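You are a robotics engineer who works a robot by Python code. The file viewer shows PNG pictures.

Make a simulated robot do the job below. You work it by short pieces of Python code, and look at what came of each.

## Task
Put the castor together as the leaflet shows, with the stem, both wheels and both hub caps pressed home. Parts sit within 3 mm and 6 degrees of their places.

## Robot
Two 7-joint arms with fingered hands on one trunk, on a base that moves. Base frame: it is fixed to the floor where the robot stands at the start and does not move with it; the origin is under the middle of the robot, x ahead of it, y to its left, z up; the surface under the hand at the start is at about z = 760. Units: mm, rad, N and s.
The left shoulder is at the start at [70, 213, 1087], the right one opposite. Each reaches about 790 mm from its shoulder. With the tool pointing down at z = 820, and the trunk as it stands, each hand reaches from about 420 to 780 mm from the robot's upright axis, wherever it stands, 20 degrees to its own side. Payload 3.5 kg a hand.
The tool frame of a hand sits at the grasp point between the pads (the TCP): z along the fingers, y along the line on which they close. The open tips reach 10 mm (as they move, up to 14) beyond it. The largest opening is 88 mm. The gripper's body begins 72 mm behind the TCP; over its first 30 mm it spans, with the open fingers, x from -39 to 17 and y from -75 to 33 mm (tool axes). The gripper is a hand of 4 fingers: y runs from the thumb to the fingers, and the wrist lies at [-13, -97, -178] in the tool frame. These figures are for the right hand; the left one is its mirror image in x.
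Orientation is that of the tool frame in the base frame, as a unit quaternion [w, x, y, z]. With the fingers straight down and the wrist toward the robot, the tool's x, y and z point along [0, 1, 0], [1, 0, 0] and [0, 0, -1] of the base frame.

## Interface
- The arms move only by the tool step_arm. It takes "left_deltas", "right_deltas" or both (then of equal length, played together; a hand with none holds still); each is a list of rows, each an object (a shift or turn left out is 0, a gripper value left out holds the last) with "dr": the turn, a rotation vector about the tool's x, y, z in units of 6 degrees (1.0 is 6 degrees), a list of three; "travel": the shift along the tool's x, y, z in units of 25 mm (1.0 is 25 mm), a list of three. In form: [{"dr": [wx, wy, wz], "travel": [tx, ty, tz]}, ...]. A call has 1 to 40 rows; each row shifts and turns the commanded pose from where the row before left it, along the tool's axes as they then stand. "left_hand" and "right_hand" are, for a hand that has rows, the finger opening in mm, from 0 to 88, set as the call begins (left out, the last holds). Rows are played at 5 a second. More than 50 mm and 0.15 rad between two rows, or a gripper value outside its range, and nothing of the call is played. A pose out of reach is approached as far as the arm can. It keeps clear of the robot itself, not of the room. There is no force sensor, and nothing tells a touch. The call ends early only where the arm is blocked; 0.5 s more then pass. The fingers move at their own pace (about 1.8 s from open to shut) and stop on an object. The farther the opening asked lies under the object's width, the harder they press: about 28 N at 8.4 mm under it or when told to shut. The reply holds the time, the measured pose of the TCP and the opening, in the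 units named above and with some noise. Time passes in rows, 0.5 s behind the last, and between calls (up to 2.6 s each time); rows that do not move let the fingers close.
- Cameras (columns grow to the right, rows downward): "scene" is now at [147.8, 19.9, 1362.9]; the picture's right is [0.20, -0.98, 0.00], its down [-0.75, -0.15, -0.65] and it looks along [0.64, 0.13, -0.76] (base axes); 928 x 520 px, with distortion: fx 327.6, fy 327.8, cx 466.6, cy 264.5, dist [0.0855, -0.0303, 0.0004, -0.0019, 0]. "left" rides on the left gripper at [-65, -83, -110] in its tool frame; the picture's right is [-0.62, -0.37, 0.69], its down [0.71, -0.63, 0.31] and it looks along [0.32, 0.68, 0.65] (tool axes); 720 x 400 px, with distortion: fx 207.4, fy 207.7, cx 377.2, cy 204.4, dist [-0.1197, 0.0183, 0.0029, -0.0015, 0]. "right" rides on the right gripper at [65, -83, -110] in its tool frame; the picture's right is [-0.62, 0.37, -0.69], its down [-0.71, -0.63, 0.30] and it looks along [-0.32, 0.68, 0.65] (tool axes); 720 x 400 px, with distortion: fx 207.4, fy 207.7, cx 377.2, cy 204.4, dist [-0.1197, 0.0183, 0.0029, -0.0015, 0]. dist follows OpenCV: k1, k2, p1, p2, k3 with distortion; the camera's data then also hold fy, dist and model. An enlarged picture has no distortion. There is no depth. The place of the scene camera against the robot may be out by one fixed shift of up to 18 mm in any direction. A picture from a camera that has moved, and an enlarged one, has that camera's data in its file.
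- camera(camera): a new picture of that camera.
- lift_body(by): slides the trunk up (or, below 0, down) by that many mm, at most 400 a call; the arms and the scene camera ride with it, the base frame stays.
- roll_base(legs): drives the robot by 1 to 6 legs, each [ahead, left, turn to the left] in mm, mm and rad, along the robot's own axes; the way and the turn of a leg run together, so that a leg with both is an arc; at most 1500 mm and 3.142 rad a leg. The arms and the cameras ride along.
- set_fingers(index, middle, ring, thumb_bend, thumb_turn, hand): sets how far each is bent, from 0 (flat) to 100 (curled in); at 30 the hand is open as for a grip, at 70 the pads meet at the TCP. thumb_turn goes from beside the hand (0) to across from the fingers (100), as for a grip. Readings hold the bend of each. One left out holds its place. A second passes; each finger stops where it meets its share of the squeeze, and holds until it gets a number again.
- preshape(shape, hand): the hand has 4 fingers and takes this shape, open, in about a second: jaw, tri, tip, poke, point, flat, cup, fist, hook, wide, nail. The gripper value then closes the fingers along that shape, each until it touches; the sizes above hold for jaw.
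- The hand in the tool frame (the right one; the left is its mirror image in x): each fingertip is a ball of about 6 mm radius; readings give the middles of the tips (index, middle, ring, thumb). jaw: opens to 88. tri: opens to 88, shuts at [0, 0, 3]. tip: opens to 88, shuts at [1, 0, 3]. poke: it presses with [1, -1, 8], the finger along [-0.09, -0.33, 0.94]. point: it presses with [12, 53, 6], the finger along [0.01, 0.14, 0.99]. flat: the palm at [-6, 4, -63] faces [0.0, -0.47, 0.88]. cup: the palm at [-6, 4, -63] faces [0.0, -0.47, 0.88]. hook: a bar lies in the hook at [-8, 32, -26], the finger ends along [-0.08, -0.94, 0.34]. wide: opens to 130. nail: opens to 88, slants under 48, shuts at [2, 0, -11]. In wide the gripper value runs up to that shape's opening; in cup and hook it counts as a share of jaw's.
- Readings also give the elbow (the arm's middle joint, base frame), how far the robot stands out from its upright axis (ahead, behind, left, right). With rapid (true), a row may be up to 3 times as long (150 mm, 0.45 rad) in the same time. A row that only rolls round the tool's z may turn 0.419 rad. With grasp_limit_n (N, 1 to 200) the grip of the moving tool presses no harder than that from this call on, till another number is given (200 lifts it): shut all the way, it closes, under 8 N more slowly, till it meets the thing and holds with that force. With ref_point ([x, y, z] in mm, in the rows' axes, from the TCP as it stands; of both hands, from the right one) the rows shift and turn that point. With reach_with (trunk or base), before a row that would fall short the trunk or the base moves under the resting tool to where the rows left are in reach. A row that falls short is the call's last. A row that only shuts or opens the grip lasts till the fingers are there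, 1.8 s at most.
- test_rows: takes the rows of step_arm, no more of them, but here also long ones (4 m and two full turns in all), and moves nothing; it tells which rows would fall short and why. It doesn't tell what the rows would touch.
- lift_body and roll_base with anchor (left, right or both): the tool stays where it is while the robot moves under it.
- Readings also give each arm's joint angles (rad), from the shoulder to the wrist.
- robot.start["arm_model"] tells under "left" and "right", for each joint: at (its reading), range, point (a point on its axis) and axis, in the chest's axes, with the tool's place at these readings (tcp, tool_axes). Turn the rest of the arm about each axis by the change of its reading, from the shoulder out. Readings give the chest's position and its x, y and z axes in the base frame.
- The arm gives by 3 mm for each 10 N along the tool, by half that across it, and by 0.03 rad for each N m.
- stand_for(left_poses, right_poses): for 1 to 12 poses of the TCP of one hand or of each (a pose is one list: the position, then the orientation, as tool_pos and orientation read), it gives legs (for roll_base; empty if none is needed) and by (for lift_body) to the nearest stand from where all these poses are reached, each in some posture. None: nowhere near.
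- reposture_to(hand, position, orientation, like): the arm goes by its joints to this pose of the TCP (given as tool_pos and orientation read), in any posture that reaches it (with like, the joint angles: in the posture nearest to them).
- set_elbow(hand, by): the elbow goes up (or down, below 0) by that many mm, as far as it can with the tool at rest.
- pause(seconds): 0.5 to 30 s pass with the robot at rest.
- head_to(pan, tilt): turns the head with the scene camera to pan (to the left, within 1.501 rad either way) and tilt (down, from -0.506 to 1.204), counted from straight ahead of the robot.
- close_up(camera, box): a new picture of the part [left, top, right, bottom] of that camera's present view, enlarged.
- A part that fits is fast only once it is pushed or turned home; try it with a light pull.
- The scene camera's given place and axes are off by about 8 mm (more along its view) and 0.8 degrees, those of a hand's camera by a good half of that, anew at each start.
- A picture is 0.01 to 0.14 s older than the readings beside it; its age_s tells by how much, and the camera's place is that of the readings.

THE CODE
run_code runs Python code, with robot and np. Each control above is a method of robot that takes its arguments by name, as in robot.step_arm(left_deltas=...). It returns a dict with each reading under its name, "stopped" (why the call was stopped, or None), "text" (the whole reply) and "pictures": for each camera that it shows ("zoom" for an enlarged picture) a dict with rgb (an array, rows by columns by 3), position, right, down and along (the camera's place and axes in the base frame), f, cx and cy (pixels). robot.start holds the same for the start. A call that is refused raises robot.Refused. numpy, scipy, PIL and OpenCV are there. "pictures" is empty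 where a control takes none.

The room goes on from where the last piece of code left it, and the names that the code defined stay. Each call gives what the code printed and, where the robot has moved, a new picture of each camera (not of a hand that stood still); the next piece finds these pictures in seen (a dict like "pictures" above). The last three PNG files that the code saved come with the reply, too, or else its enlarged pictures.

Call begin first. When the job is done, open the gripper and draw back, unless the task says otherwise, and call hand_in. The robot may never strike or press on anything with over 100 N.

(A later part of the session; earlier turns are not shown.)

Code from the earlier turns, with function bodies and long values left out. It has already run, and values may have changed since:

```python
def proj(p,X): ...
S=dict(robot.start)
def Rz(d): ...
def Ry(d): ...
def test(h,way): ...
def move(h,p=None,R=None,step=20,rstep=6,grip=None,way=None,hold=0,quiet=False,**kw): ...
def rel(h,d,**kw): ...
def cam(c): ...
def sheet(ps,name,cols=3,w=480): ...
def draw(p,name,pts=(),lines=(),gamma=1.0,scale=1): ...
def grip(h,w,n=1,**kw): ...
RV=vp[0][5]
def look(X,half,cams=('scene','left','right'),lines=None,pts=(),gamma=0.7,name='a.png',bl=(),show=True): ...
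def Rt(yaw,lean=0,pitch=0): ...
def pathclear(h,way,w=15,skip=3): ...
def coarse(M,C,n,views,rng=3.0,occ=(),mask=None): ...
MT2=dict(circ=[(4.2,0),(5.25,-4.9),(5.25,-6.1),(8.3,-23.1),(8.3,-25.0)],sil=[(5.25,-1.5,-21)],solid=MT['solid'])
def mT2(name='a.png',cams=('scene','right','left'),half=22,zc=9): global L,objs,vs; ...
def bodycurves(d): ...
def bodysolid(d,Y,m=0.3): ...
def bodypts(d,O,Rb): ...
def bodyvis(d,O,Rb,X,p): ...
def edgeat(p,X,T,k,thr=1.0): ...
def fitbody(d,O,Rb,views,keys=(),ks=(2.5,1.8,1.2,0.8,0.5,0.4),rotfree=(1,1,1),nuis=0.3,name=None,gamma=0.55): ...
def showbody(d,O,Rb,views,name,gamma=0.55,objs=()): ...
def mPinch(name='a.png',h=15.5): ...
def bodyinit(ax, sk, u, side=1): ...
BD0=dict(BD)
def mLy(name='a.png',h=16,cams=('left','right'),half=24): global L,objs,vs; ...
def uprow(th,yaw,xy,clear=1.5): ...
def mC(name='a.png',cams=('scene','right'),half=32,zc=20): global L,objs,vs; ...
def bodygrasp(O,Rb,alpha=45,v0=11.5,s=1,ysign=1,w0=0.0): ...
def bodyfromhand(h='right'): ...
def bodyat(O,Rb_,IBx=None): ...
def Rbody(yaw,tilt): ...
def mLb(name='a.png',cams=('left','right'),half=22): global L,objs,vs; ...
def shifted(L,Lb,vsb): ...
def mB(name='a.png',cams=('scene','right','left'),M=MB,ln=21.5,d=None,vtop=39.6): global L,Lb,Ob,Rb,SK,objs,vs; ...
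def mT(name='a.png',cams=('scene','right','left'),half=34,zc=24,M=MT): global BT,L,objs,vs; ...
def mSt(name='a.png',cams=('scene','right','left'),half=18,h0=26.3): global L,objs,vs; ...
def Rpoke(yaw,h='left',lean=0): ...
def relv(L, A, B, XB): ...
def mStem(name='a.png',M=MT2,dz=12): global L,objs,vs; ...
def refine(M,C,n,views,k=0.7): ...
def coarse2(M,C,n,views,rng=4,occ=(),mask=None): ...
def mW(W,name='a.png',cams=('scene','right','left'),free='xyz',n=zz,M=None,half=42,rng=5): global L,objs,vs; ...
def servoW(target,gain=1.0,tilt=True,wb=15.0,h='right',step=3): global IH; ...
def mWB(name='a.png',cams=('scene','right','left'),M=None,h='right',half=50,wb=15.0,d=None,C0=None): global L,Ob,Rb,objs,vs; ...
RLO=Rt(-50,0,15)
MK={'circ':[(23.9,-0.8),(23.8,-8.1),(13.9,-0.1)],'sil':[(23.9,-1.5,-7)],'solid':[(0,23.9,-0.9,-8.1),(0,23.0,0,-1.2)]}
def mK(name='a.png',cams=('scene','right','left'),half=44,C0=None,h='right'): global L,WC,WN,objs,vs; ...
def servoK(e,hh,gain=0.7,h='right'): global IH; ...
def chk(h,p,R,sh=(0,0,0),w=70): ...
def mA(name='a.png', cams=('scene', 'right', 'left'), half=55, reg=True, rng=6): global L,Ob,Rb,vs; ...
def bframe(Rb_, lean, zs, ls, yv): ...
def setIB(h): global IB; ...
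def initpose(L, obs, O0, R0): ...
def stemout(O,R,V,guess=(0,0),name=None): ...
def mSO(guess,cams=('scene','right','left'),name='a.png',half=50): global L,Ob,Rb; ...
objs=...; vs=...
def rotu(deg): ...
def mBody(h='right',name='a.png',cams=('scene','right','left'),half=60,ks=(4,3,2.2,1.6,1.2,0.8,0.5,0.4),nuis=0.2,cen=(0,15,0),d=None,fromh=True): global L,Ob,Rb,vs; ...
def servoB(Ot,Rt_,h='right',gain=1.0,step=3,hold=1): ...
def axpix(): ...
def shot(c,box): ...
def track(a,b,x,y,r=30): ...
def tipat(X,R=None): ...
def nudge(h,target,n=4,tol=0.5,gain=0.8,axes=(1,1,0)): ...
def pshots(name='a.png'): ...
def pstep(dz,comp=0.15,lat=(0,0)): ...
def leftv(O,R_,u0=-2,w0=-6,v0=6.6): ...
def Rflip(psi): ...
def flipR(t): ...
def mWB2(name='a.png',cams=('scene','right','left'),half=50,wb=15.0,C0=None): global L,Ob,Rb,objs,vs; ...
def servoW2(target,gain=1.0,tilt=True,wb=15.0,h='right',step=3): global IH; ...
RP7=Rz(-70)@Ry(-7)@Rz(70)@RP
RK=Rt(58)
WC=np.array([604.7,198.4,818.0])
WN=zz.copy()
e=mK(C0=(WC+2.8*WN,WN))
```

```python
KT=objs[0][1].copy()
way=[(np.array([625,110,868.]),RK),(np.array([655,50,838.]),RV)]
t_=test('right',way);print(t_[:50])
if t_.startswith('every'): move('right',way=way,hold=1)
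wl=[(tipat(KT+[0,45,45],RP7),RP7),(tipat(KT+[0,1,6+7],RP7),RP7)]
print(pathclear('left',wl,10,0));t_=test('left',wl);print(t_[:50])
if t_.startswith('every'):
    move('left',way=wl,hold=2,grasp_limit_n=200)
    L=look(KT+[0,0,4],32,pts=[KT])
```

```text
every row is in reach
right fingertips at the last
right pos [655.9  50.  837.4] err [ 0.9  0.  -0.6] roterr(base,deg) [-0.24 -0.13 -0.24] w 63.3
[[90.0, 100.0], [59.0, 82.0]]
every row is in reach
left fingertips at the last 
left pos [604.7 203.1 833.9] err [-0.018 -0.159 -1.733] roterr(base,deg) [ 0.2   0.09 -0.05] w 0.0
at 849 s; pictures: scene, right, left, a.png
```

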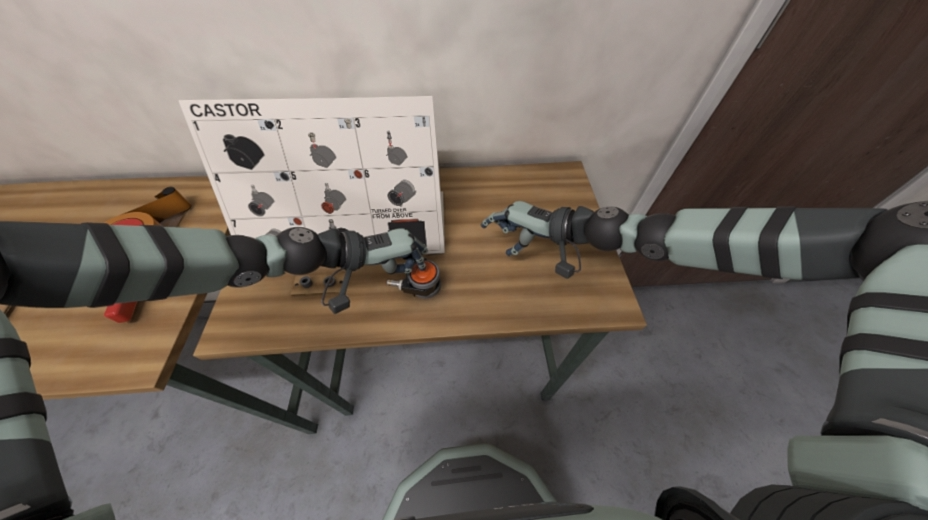

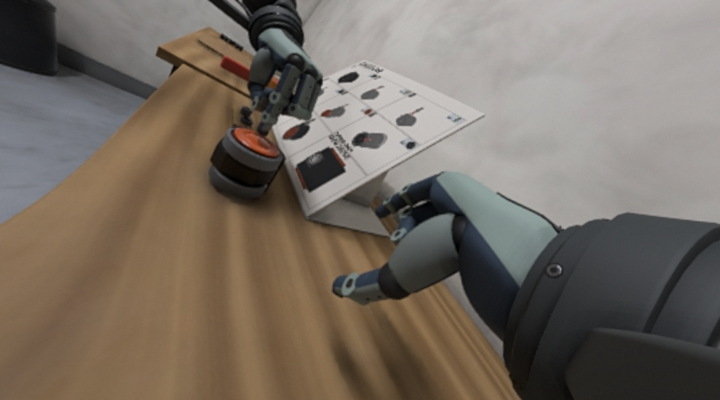

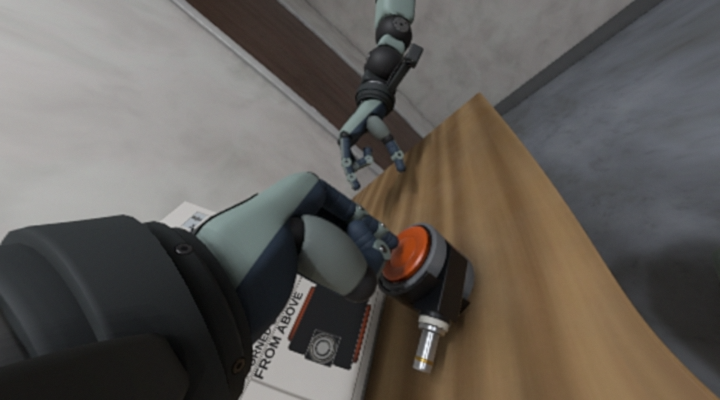

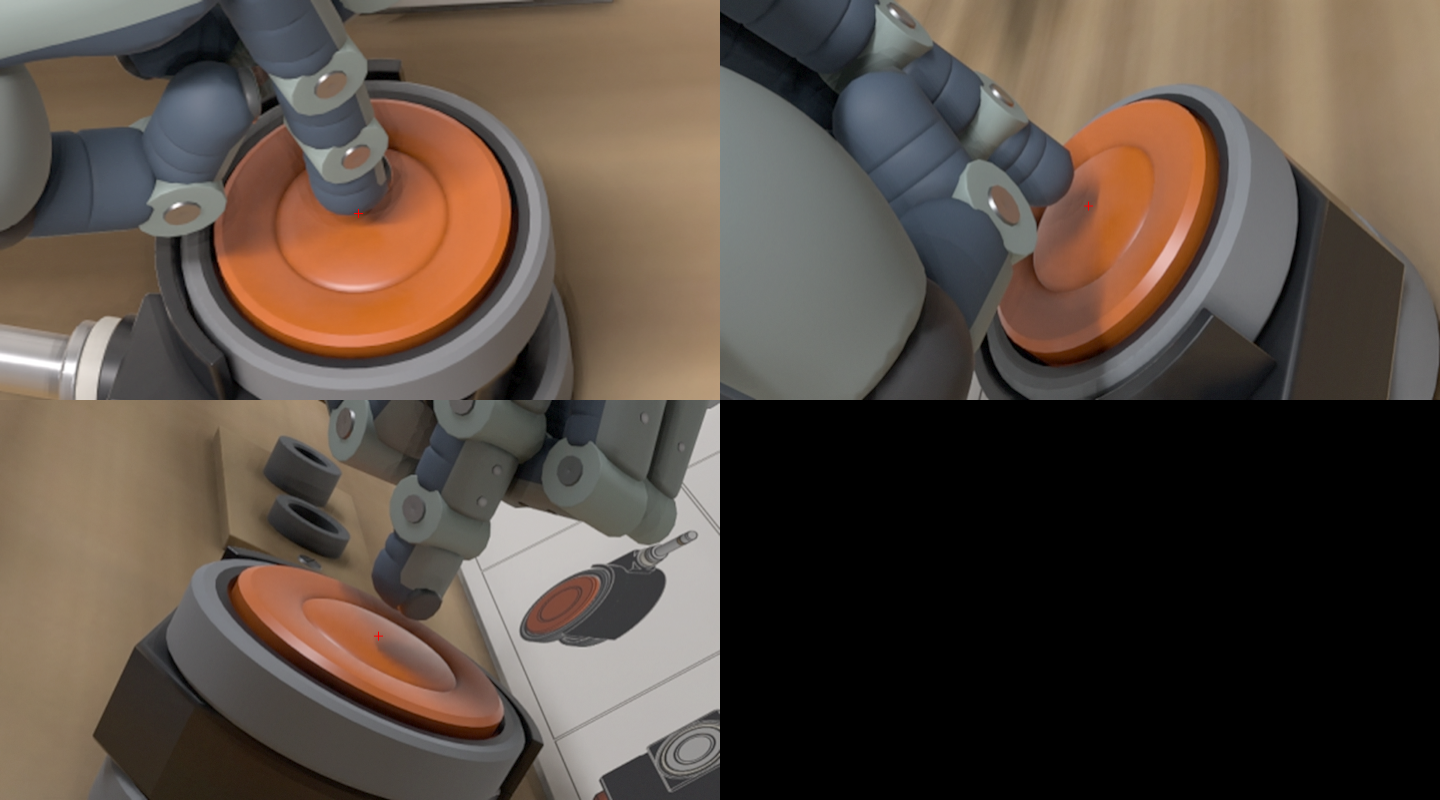

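```python
E0=-1.3
u_,v_=proj(cam('scene'),KT+[0,5,-4]);BOXS=[int(u_-44),int(v_-25),int(u_+44),int(v_+25)]
u_,v_=proj(cam('right'),KT+[0,0,-12]);BOXR=[int(u_-81),int(v_-45),int(u_+81),int(v_+45)]
PS=[]
pstep(4.0,0,(0.2,-0.5));F=pstep(3.0,0.05);PS.append(pshots())
for i in range(4):
    F=pstep(2.5,0.13)
    if F>27: break
PS.append(pshots())
sheet([draw(q,None,gamma=0.7) for s in PS for q in s],'a.png',2,720)
```

```text
tcp [605.7 201.9 830.2] err [ 0.8 -0.9 -1.4] F~ 0 tip [-2.3, 0.0, 1.4] 71.0 rot [ 0.2 -0.  -0. ] | R [654.6  49.7 835.9]
tcp [604.9 202.9 825.3] err [ 0.   0.  -3.3] F~ -7 tip [-2.3, 0.0, 1.4] 71.0 rot [0.2 0.  0.1] | R [654.6  49.7 835.9]
tcp [605.3 204.7 825. ] err [ 0.6  1.5 -1.1] F~ 1 tip [-2.3, 2.3, 3.0] 71.0 rot [ 0.1 -0.  -0. ] | R [654.5  49.8 835.8]
tcp [603.8 203.5 824.4] err [-0.8 -0.   0.8] F~ 7 tip [-2.2, -0.8, 2.4] 71.0 rot [ 0.1 -0.3  0. ] | R [654.4  49.6 836. ]
tcp [603.8 203.3 824.1] err [-0.7 -0.5  3. ] F~ 15 tip [-1.6, 0.9, 3.2] 70.0 rot [-0.2 -0.4 -0.2] | R [653.9  49.9 836.2]
tcp [603.7 203.4 823.9] err [-0.7 -0.7  5.3] F~ 23 tip [-1.6, 0.9, 3.2] 70.0 rot [-0.2 -0.5 -0.1] | R [653.9  49.9 836.3]
at 856 s; pictures: scene, left, a.png
```

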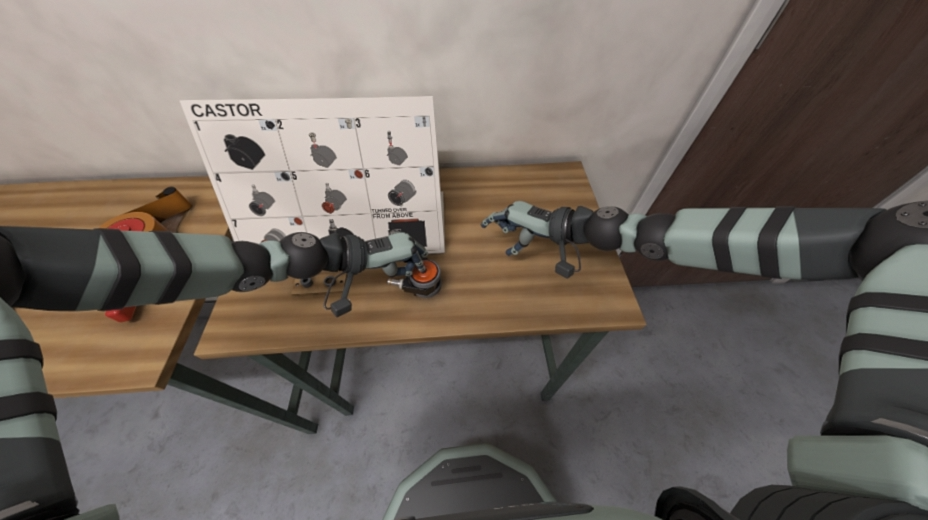

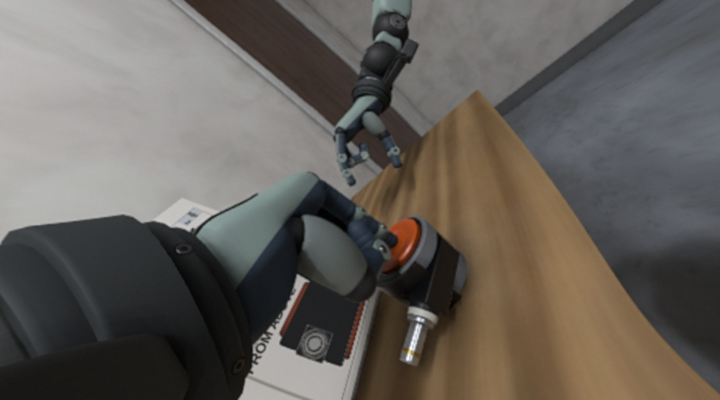

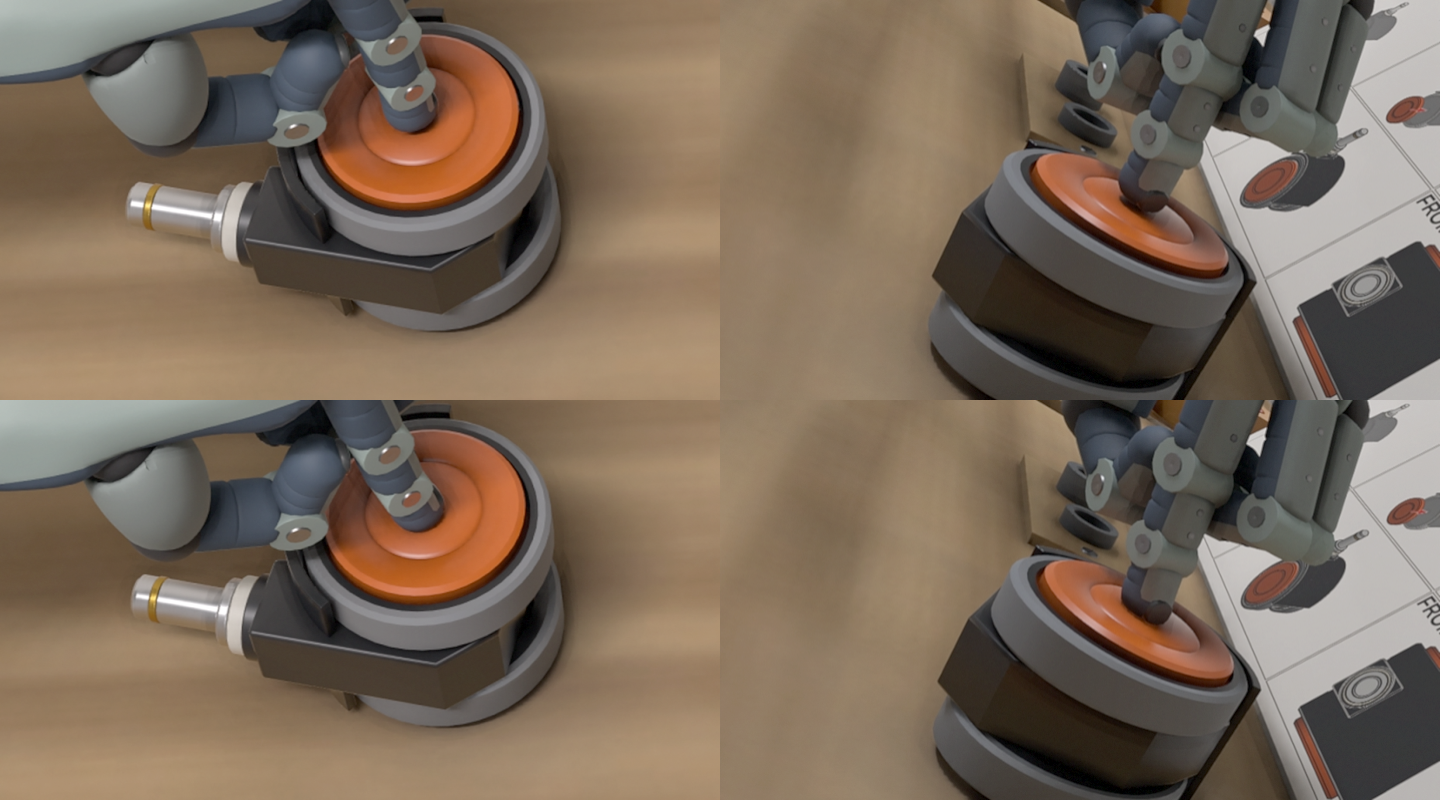

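```python
PS=[]
F=pstep(2.5,0.2);F=pstep(2.0,0.2);PS.append(pshots())
ok=abs(S['left_fingertips'][0][1])<5
if ok:
    F=pstep(2.0,0.15);PS.append(pshots())
    if abs(S['left_fingertips'][0][1])<5 and F<48: F=pstep(1.8,0.15);PS.append(pshots())
sheet([draw(q,None,gamma=0.7) for s in PS for q in s],'a.png',2,720)
```

```text
tcp [604.3 203.2 824. ] err [ 0.1 -1.4  7.9] F~ 33 tip [-1.6, 0.9, 3.2] 70.0 rot [-0.4 -0.6  0. ] | R [654.1  49.9 836.6]
tcp [605.1 203.6 823.9] err [ 1.  -1.4  9.8] F~ 40 tip [-2.2, 1.4, 2.4] 70.0 rot [-0.5 -0.7 -0.2] | R [654.2  49.8 836.7]
tcp [605.6 202.5 822.6] err [ 1.6 -2.7 10.5] F~ 42 tip [-2.2, 1.4, 2.4] 70.0 rot [-0.8 -0.9 -0.1] | R [654.3  49.2 836.9]
tcp [605.5 202.8 822.4] err [ 1.6 -2.7 12.1] F~ 48 tip [-0.9, 2.2, 3.0] 70.0 rot [-0.8 -1.2 -0.1] | R [654.4  49.2 837.1]
at 860 s; pictures: scene, a.png
```

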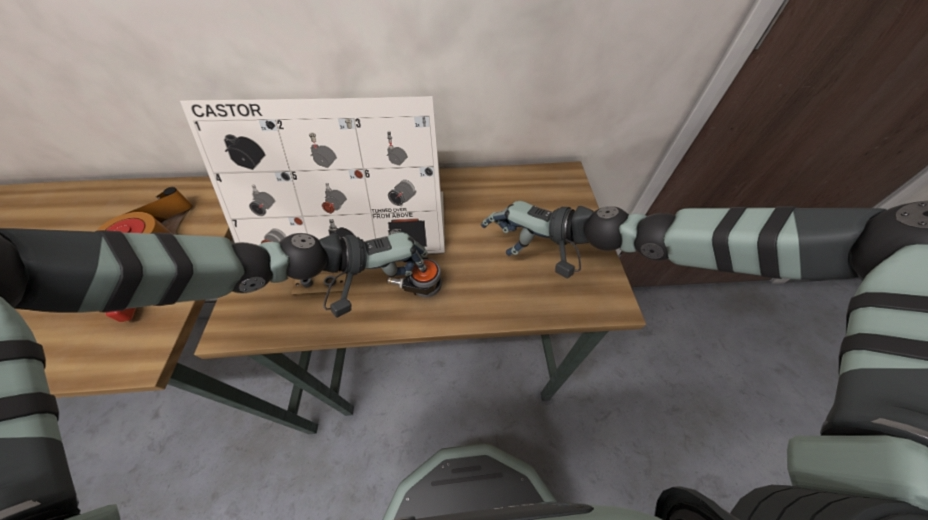

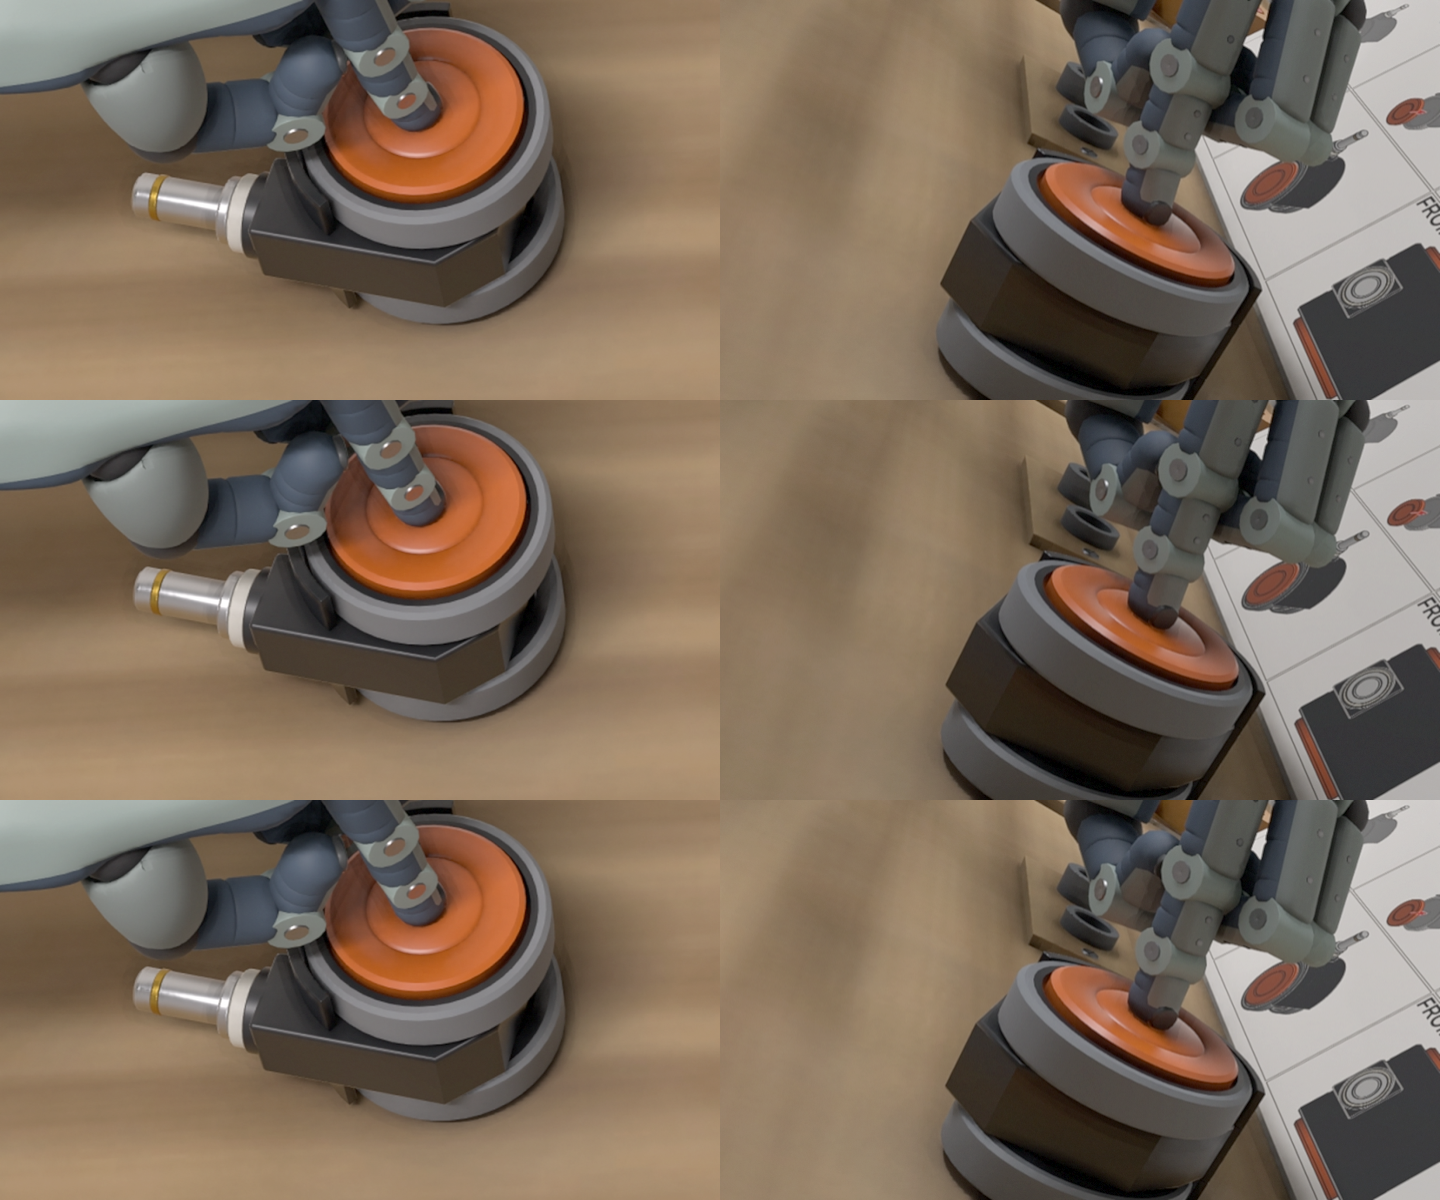

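```python
for dz in (-3,-3,-3,-3,-3): pstep(dz,0.1)
rel('left',[0,0,30],step=5,hold=1)
move('left',way=[(np.array([600,290,880.]),RLO),(np.array([600,345,865.]),RLO)],hold=1)
WC=WC+[2,-1.5,0]
e=mK(C0=(WC+2.8*WN,WN),half=55)
```

```text
tcp [606.  201.1 822.7] err [ 2.  -4.1  9.4] F~ 38 tip [-2.3, 0.5, 1.7] 71.0 rot [-0.7 -0.9 -0. ] | R [654.5  48.8 837.1]
tcp [605.9 201.4 822.2] err [ 1.8 -3.5  5.9] F~ 26 tip [-2.4, -0.4, 2.0] 71.0 rot [-0.5 -0.7  0. ] | R [654.9  50.2 837. ]
tcp [605.7 201.8 823.2] err [ 1.5 -2.8  3.9] F~ 18 tip [-2.4, -0.4, 2.0] 71.0 rot [-0.3 -0.5 -0. ] | R [655.1  50.4 837. ]
tcp [605.3 206.5 822.8] err [1.  2.1 0.5] F~ 6 tip [-2.3, 1.7, 2.9] 70.0 rot [ 0.1 -0.2  0.2] | R [654.6  49.5 837.5]
tcp [604.7 204.2 824.1] err [ 0.3  0.1 -1.2] F~ 0 tip [-0.9, 3.0, 2.7] 69.0 rot [ 0.1 -0.3  0. ] | R [654.7  49.5 837.4]
left pos [605.1 202.6 852.9] err [ 0.689 -1.485 -2.433] roterr(base,deg) [ 0.24 -0.13  0.01] w 0.0
left pos [600.5 343.5 863.3] err [ 0.5 -1.5 -1.7] roterr(base,deg) [-0.18  0.03  0.11] w 0.0
 obj 0 C [606.3  198.31 820.14] n [-0.005  0.009  1.   ] inl ['148/190', '108/152', '122/181']
 obj 1 C [606.42 198.48 817.08] n [0.005 0.008 1.   ] inl ['185/231', '113/135', '144/169']
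 view shifts [[-0.0, -0.2, -0.3], [0.1, 0.4, 0.1], [-0.1, -0.1, 0.3]]
cap underside - rim centre (lateral, height) [-0.06 -0.21 -5.04] tilt [-0.009  0.001 -0.   ]
at 872 s; pictures: scene, left, a.png
```

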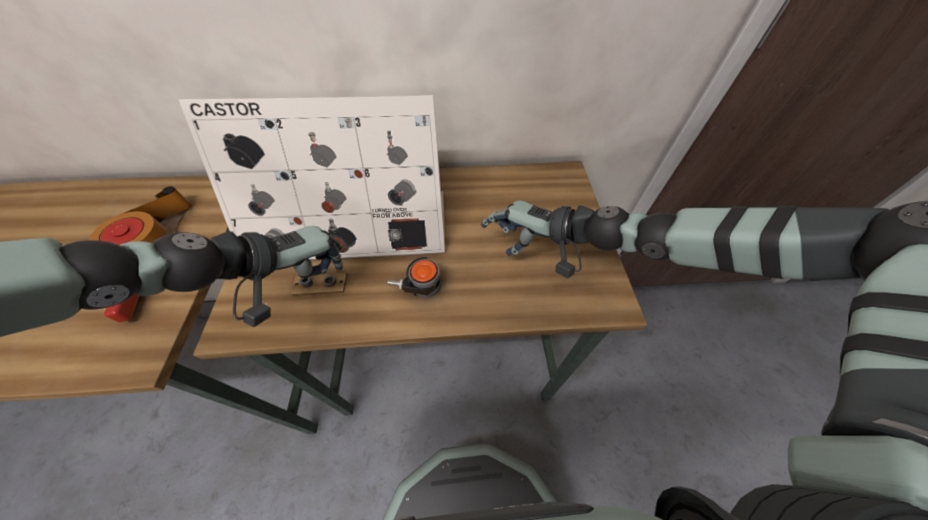

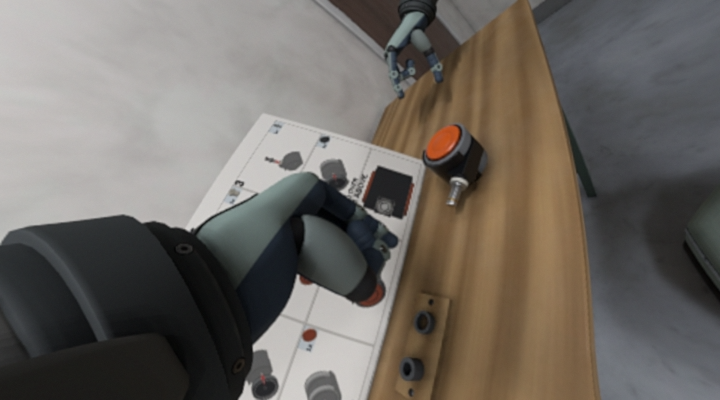

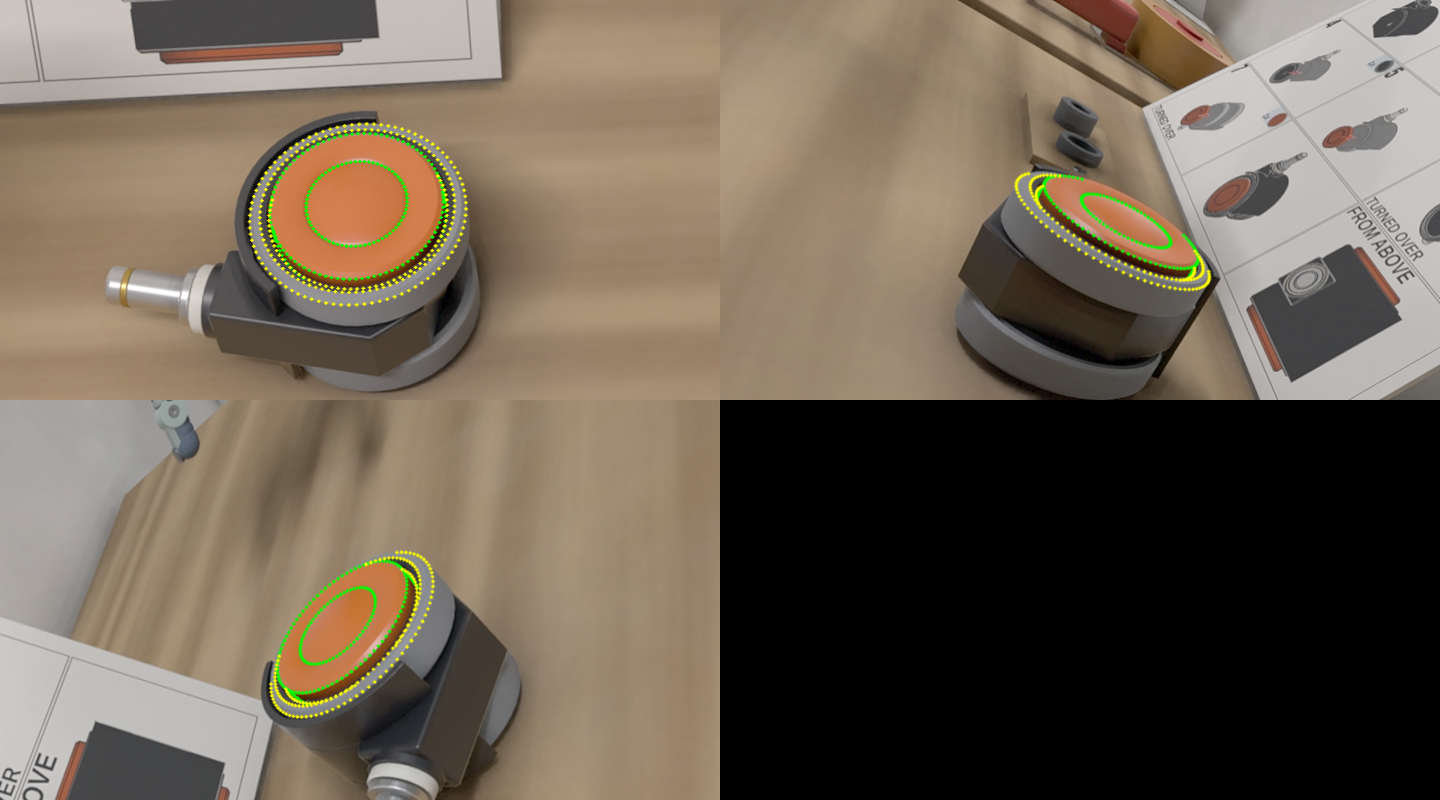

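```python
Ob=np.r_[WC[:2],WC[2]-25.7];Rb=Rflip(71+180)
for vh in (145,160,175,190,205):
    R_=Rflip(vh+180);pg,Rg=bodygrasp(Ob,R_,50,13,s=-1,w0=-2)
    print(vh,chk('left',pg,Rg),chk('left',pg-50*Rg[:,2],Rg))
for yaw in (-5,-20,-35,-50):
    for tilt in (0,25,38):
        R_=Rbody(yaw,tilt);pg,Rg=bodygrasp([590,210,812],R_,50,13,s=-1,w0=-2)
        print(yaw,tilt,chk('left',pg,Rg,w=60),(-R_[:,2]).round(2))
```

```text
145 (0.001, 0.55, [40.0, 76.0]) (0.001, 0.5, [78.0, 119.0])
160 (0.002, 0.56, [40.0, 90.0]) (0.0, 0.37, [78.0, 136.0])
175 (0.0, 0.45, [40.0, 102.0]) (0.0, 0.26, [78.0, 149.0])
190 (0.0, 0.38, [40.0, 92.0]) (0.002, 0.23, [78.0, 138.0])
205 (0.0, 0.39, [40.0, 80.0]) (0.0, 0.27, [78.0, 124.0])
-5 0 (0.0, 0.47, [56.0, 61.0]) [ 0.09  1.   -0.  ]
-5 25 (0.0, 0.67, [38.0, 52.0]) [ 0.08  0.9  -0.42]
-5 38 (0.001, 0.8, [3.0, 48.0]) [ 0.07  0.79 -0.62]
-20 0 (0.0, 0.64, [56.0, 55.0]) [ 0.34  0.94 -0.  ]
-20 25 (0.0, 0.89, [38.0, 45.0]) [ 0.31  0.85 -0.42]
-20 38 (0.0, 1.02, [3.0, 40.0]) [ 0.27  0.74 -0.62]
-35 0 (0.0, 0.84, [56.0, 51.0]) [ 0.57  0.82 -0.  ]
-35 25 (0.001, 1.13, [38.0, 41.0]) [ 0.52  0.74 -0.42]
-35 38 (0.0, 1.01, [3.0, 34.0]) [ 0.45  0.65 -0.62]
-50 0 (0.001, 1.03, [56.0, 51.0]) [ 0.77  0.64 -0.  ]
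-50 25 (0.0, 0.82, [38.0, 19.0]) [ 0.69  0.58 -0.42]
-50 38 (0.001, 0.62, [3.0, -5.0]) [ 0.6   0.51 -0.62]
at 872 s; pictures: none, as the robot has not moved
```

```python
Ob=np.r_[WC[:2],WC[2]-25.7];Rb=Rflip(71+180)
_,O_,R_,vb=fitbody(BD0,Ob,Rb,list(look(Ob+[0,15,0],60,show=False).values()),ks=(2.5,1.8,1.2,0.8,0.5,0.4),nuis=0.1,rotfree=(0,0,1),name='a.png')
vh0=np.degrees(np.arctan2(R_[1,1],R_[0,1]));print(vh0)
def Rpk(yaw,pit=7): return Rz(yaw)@Ry(-pit)@Rz(-yaw)@Rpoke(yaw)
def arcpose(a,dz=0,r=62):
    yaw=np.interp(a,[70,165],[-85,-45]);R=Rpk(yaw)
    return tipat(Ob+[r*np.cos(np.radians(a)),r*np.sin(np.radians(a)),3+dz],R),R
a0_=vh0+9-10
wl=[arcpose(a0_,45),arcpose(a0_)]+[arcpose(a) for a in np.linspace(a0_,162,13)[1:]]+[arcpose(155),arcpose(155,50)]
print(np.min(pathclear('left',wl,10,3),0));t_=test('left',wl);print(t_[:300])
```

```text
body O [605.95 198.19 791.37] u [-0.962  0.273  0.   ] v [ 0.273  0.962 -0.   ] w [-0. -0. -1.] inl 310 / 459 shifts [[0.4, 0.8, 0.0], [0.5, -0.8, 0.9], [-0.9, -0.0, -0.9]]
74.14610378640985
[36. 54.]
every row is in reach
left fingertips at the last pose, as now bent (base frame): [[549.0, 225.0, 842.0], [545.0, 250.0, 877.0], [552.0, 263.0, 880.0], [536.0, 240.0, 874.0]]
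at 872 s; pictures: scene, a.png
```

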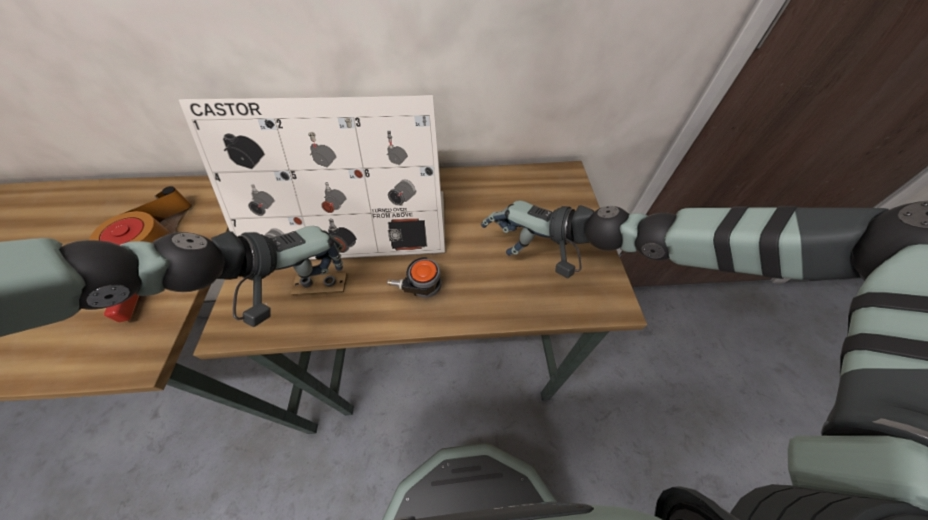

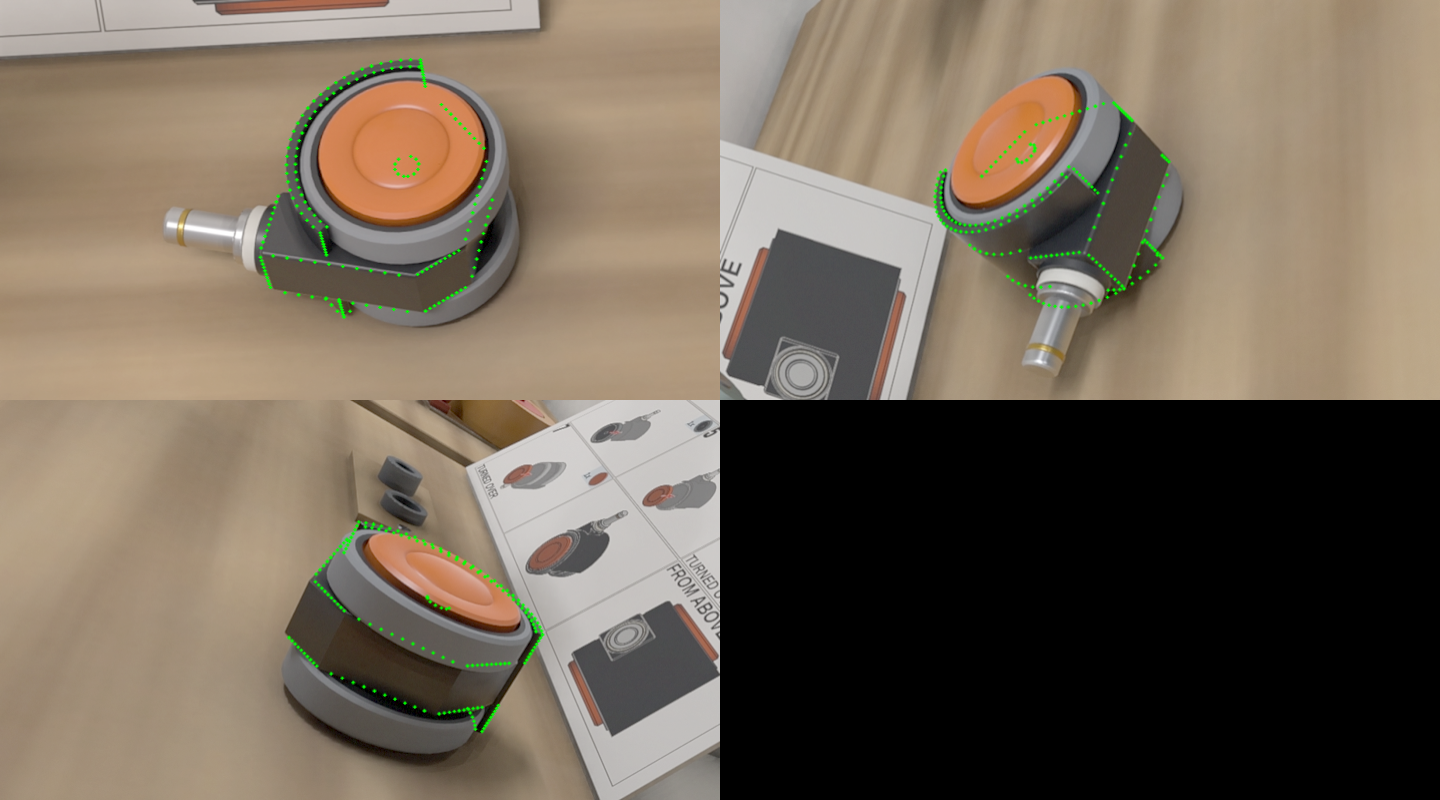

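```python
move('left',way=wl[:1],quiet=True);move('left',way=wl[1:2],step=6,hold=1)
L=look(Ob+[0,40,5],55,name='b.png')
move('left',way=wl[2:6],step=2.2,rstep=2,hold=3)
L=look(Ob+[-15,30,5],60,name='a.png')
```

```text
left pos [623.1 259.8 793.8] err [-2.281 -1.237 -2.278] roterr(base,deg) [-0.06  0.08  0.35] w 0.0
left pos [592.6 263.  794.3] err [-0.389  0.695 -1.778] roterr(base,deg) [-0.17  0.15  0.18] w 0.0
at 881 s; pictures: scene, left, b.png, a.png
```

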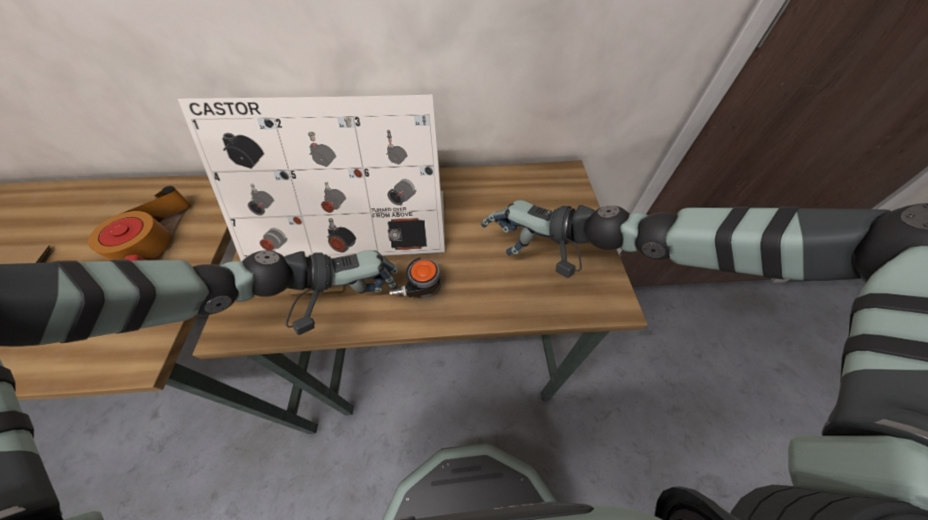

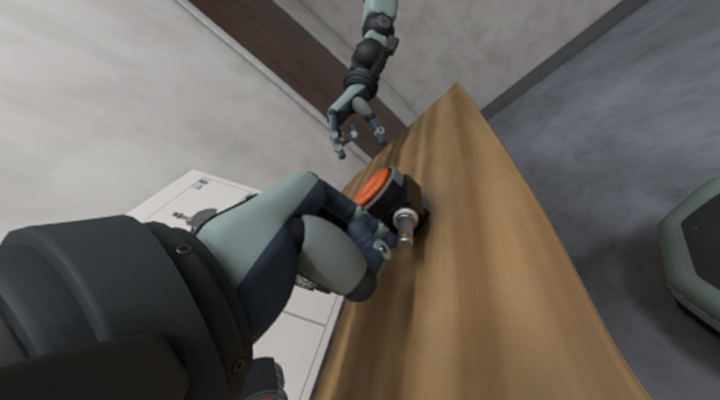

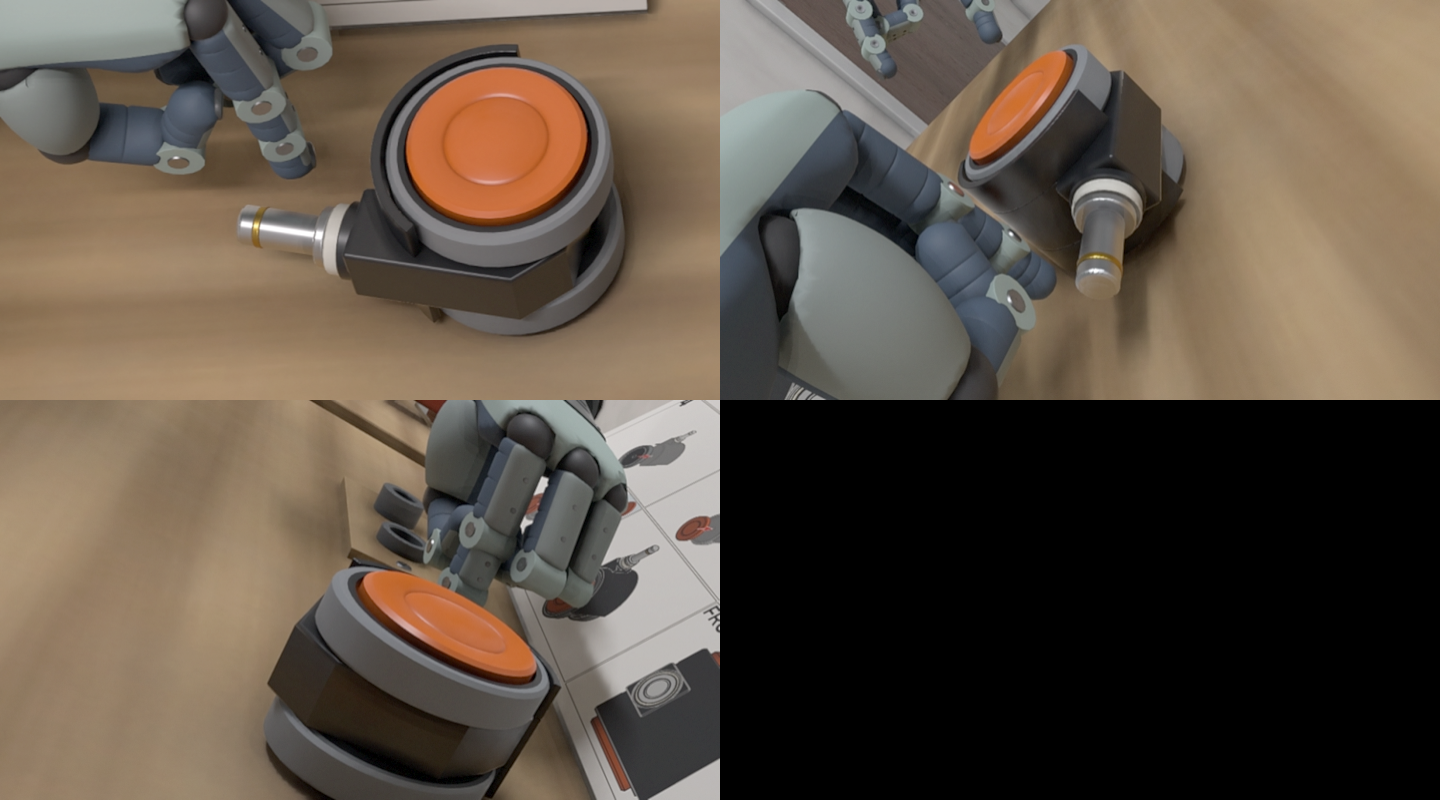

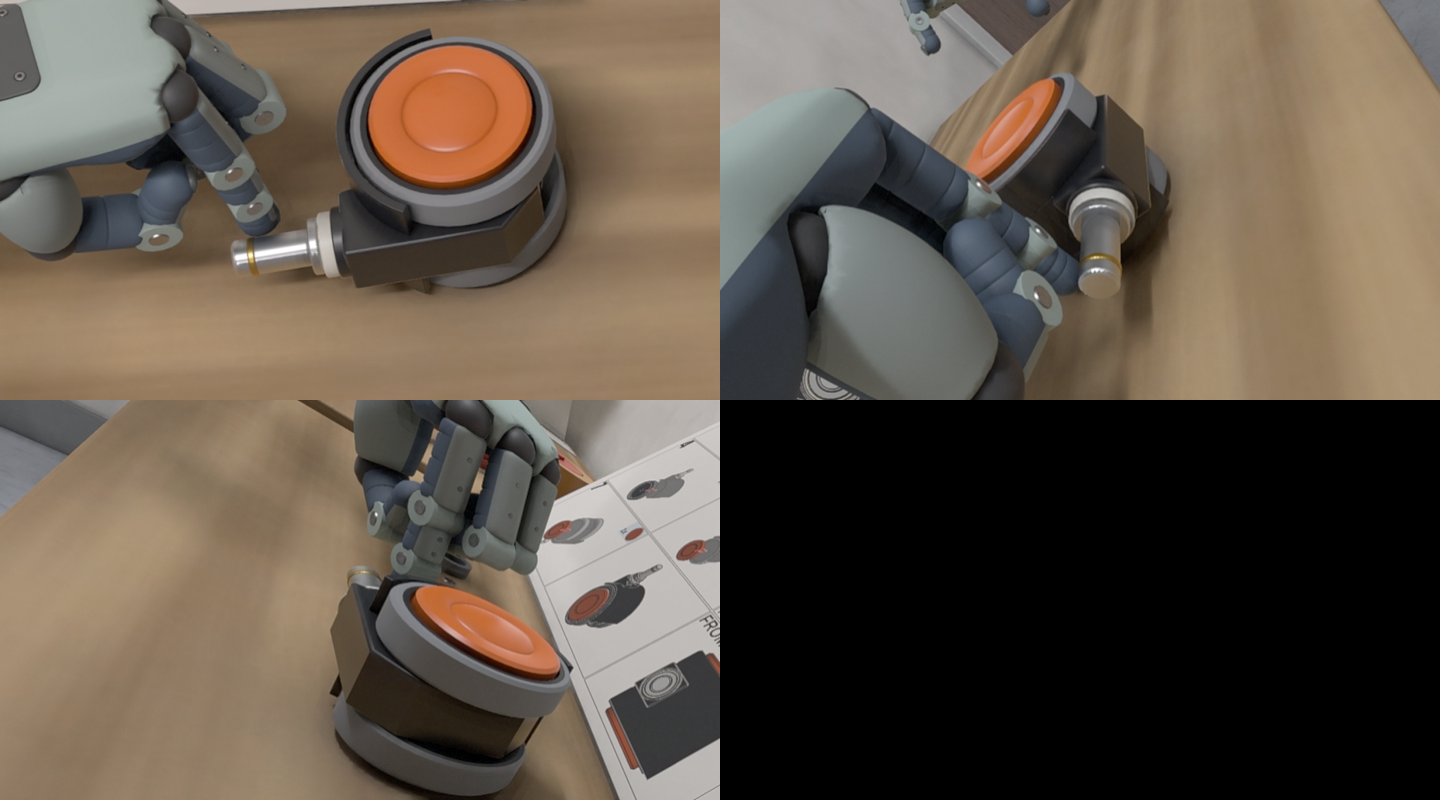

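```python
move('left',way=wl[6:-2],step=2.6,rstep=2,hold=2)
L=look(Ob+[-30,10,5],60,name='b.png')
move('left',way=wl[-2:],step=5,hold=1)
wl2=[(np.array([560,300,880.]),Rt(-70,0))]
t_=test('left',wl2);print(t_[:40])
if t_.startswith('every'): move('left',way=wl2,hold=1)
def mAll(vh=None,name='a.png',half=58,cams=('scene','right','left'),rot=(0,0,1)):
    global Ob,Rb,L,vs
    if vh is not None: Rb=Rflip(vh+180)
    L=look(Ob+Rb@np.array([5,15,-5]),half,cams=cams,show=False)
    K,V_=coarse2(MK,Ob-28.6*Rb[:,2],-Rb[:,2],list(L.values()),5);Ob=K+28.6*Rb[:,2]
    _,Ob,Rb,vs=fitbody(BD0,Ob,Rb,V_,ks=(3,2.2,1.6,1.2,0.8,0.5,0.4),nuis=0.2,rotfree=rot)
    showbody(BD0,Ob,Rb,vs,name,objs=[(MK,Ob-28.6*Rb[:,2],-Rb[:,2]),(MT2,Ob+Rb@[20.7,69.4,0],Rb[:,1])])
mAll(153.5)
```

```text
left pos [545.4 221.2 794.5] err [-0.881  0.404 -1.578] roterr(base,deg) [-0.08  0.52  0.01] w 0.0
left pos [548.7 227.5 844.2] err [-0.52  -0.395 -1.878] roterr(base,deg) [-0.03  0.39  0.35] w 0.0
every row is in reach
left fingertips at
left pos [559.3 302.  877.5] err [-0.7  2.  -2.5] roterr(base,deg) [-0.23  0.66  0.39] w 0.0
body O [606.24 198.01 791.7 ] u [-0.435 -0.9    0.   ] v [-0.9    0.435  0.   ] w [-0.  0. -1.] inl 345 / 529 shifts [[-0.0, -0.1, 0.1], [0.1, 0.3, -0.0], [-0.1, -0.2, -0.1]]
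at 893 s; pictures: scene, left, b.png, a.png
```

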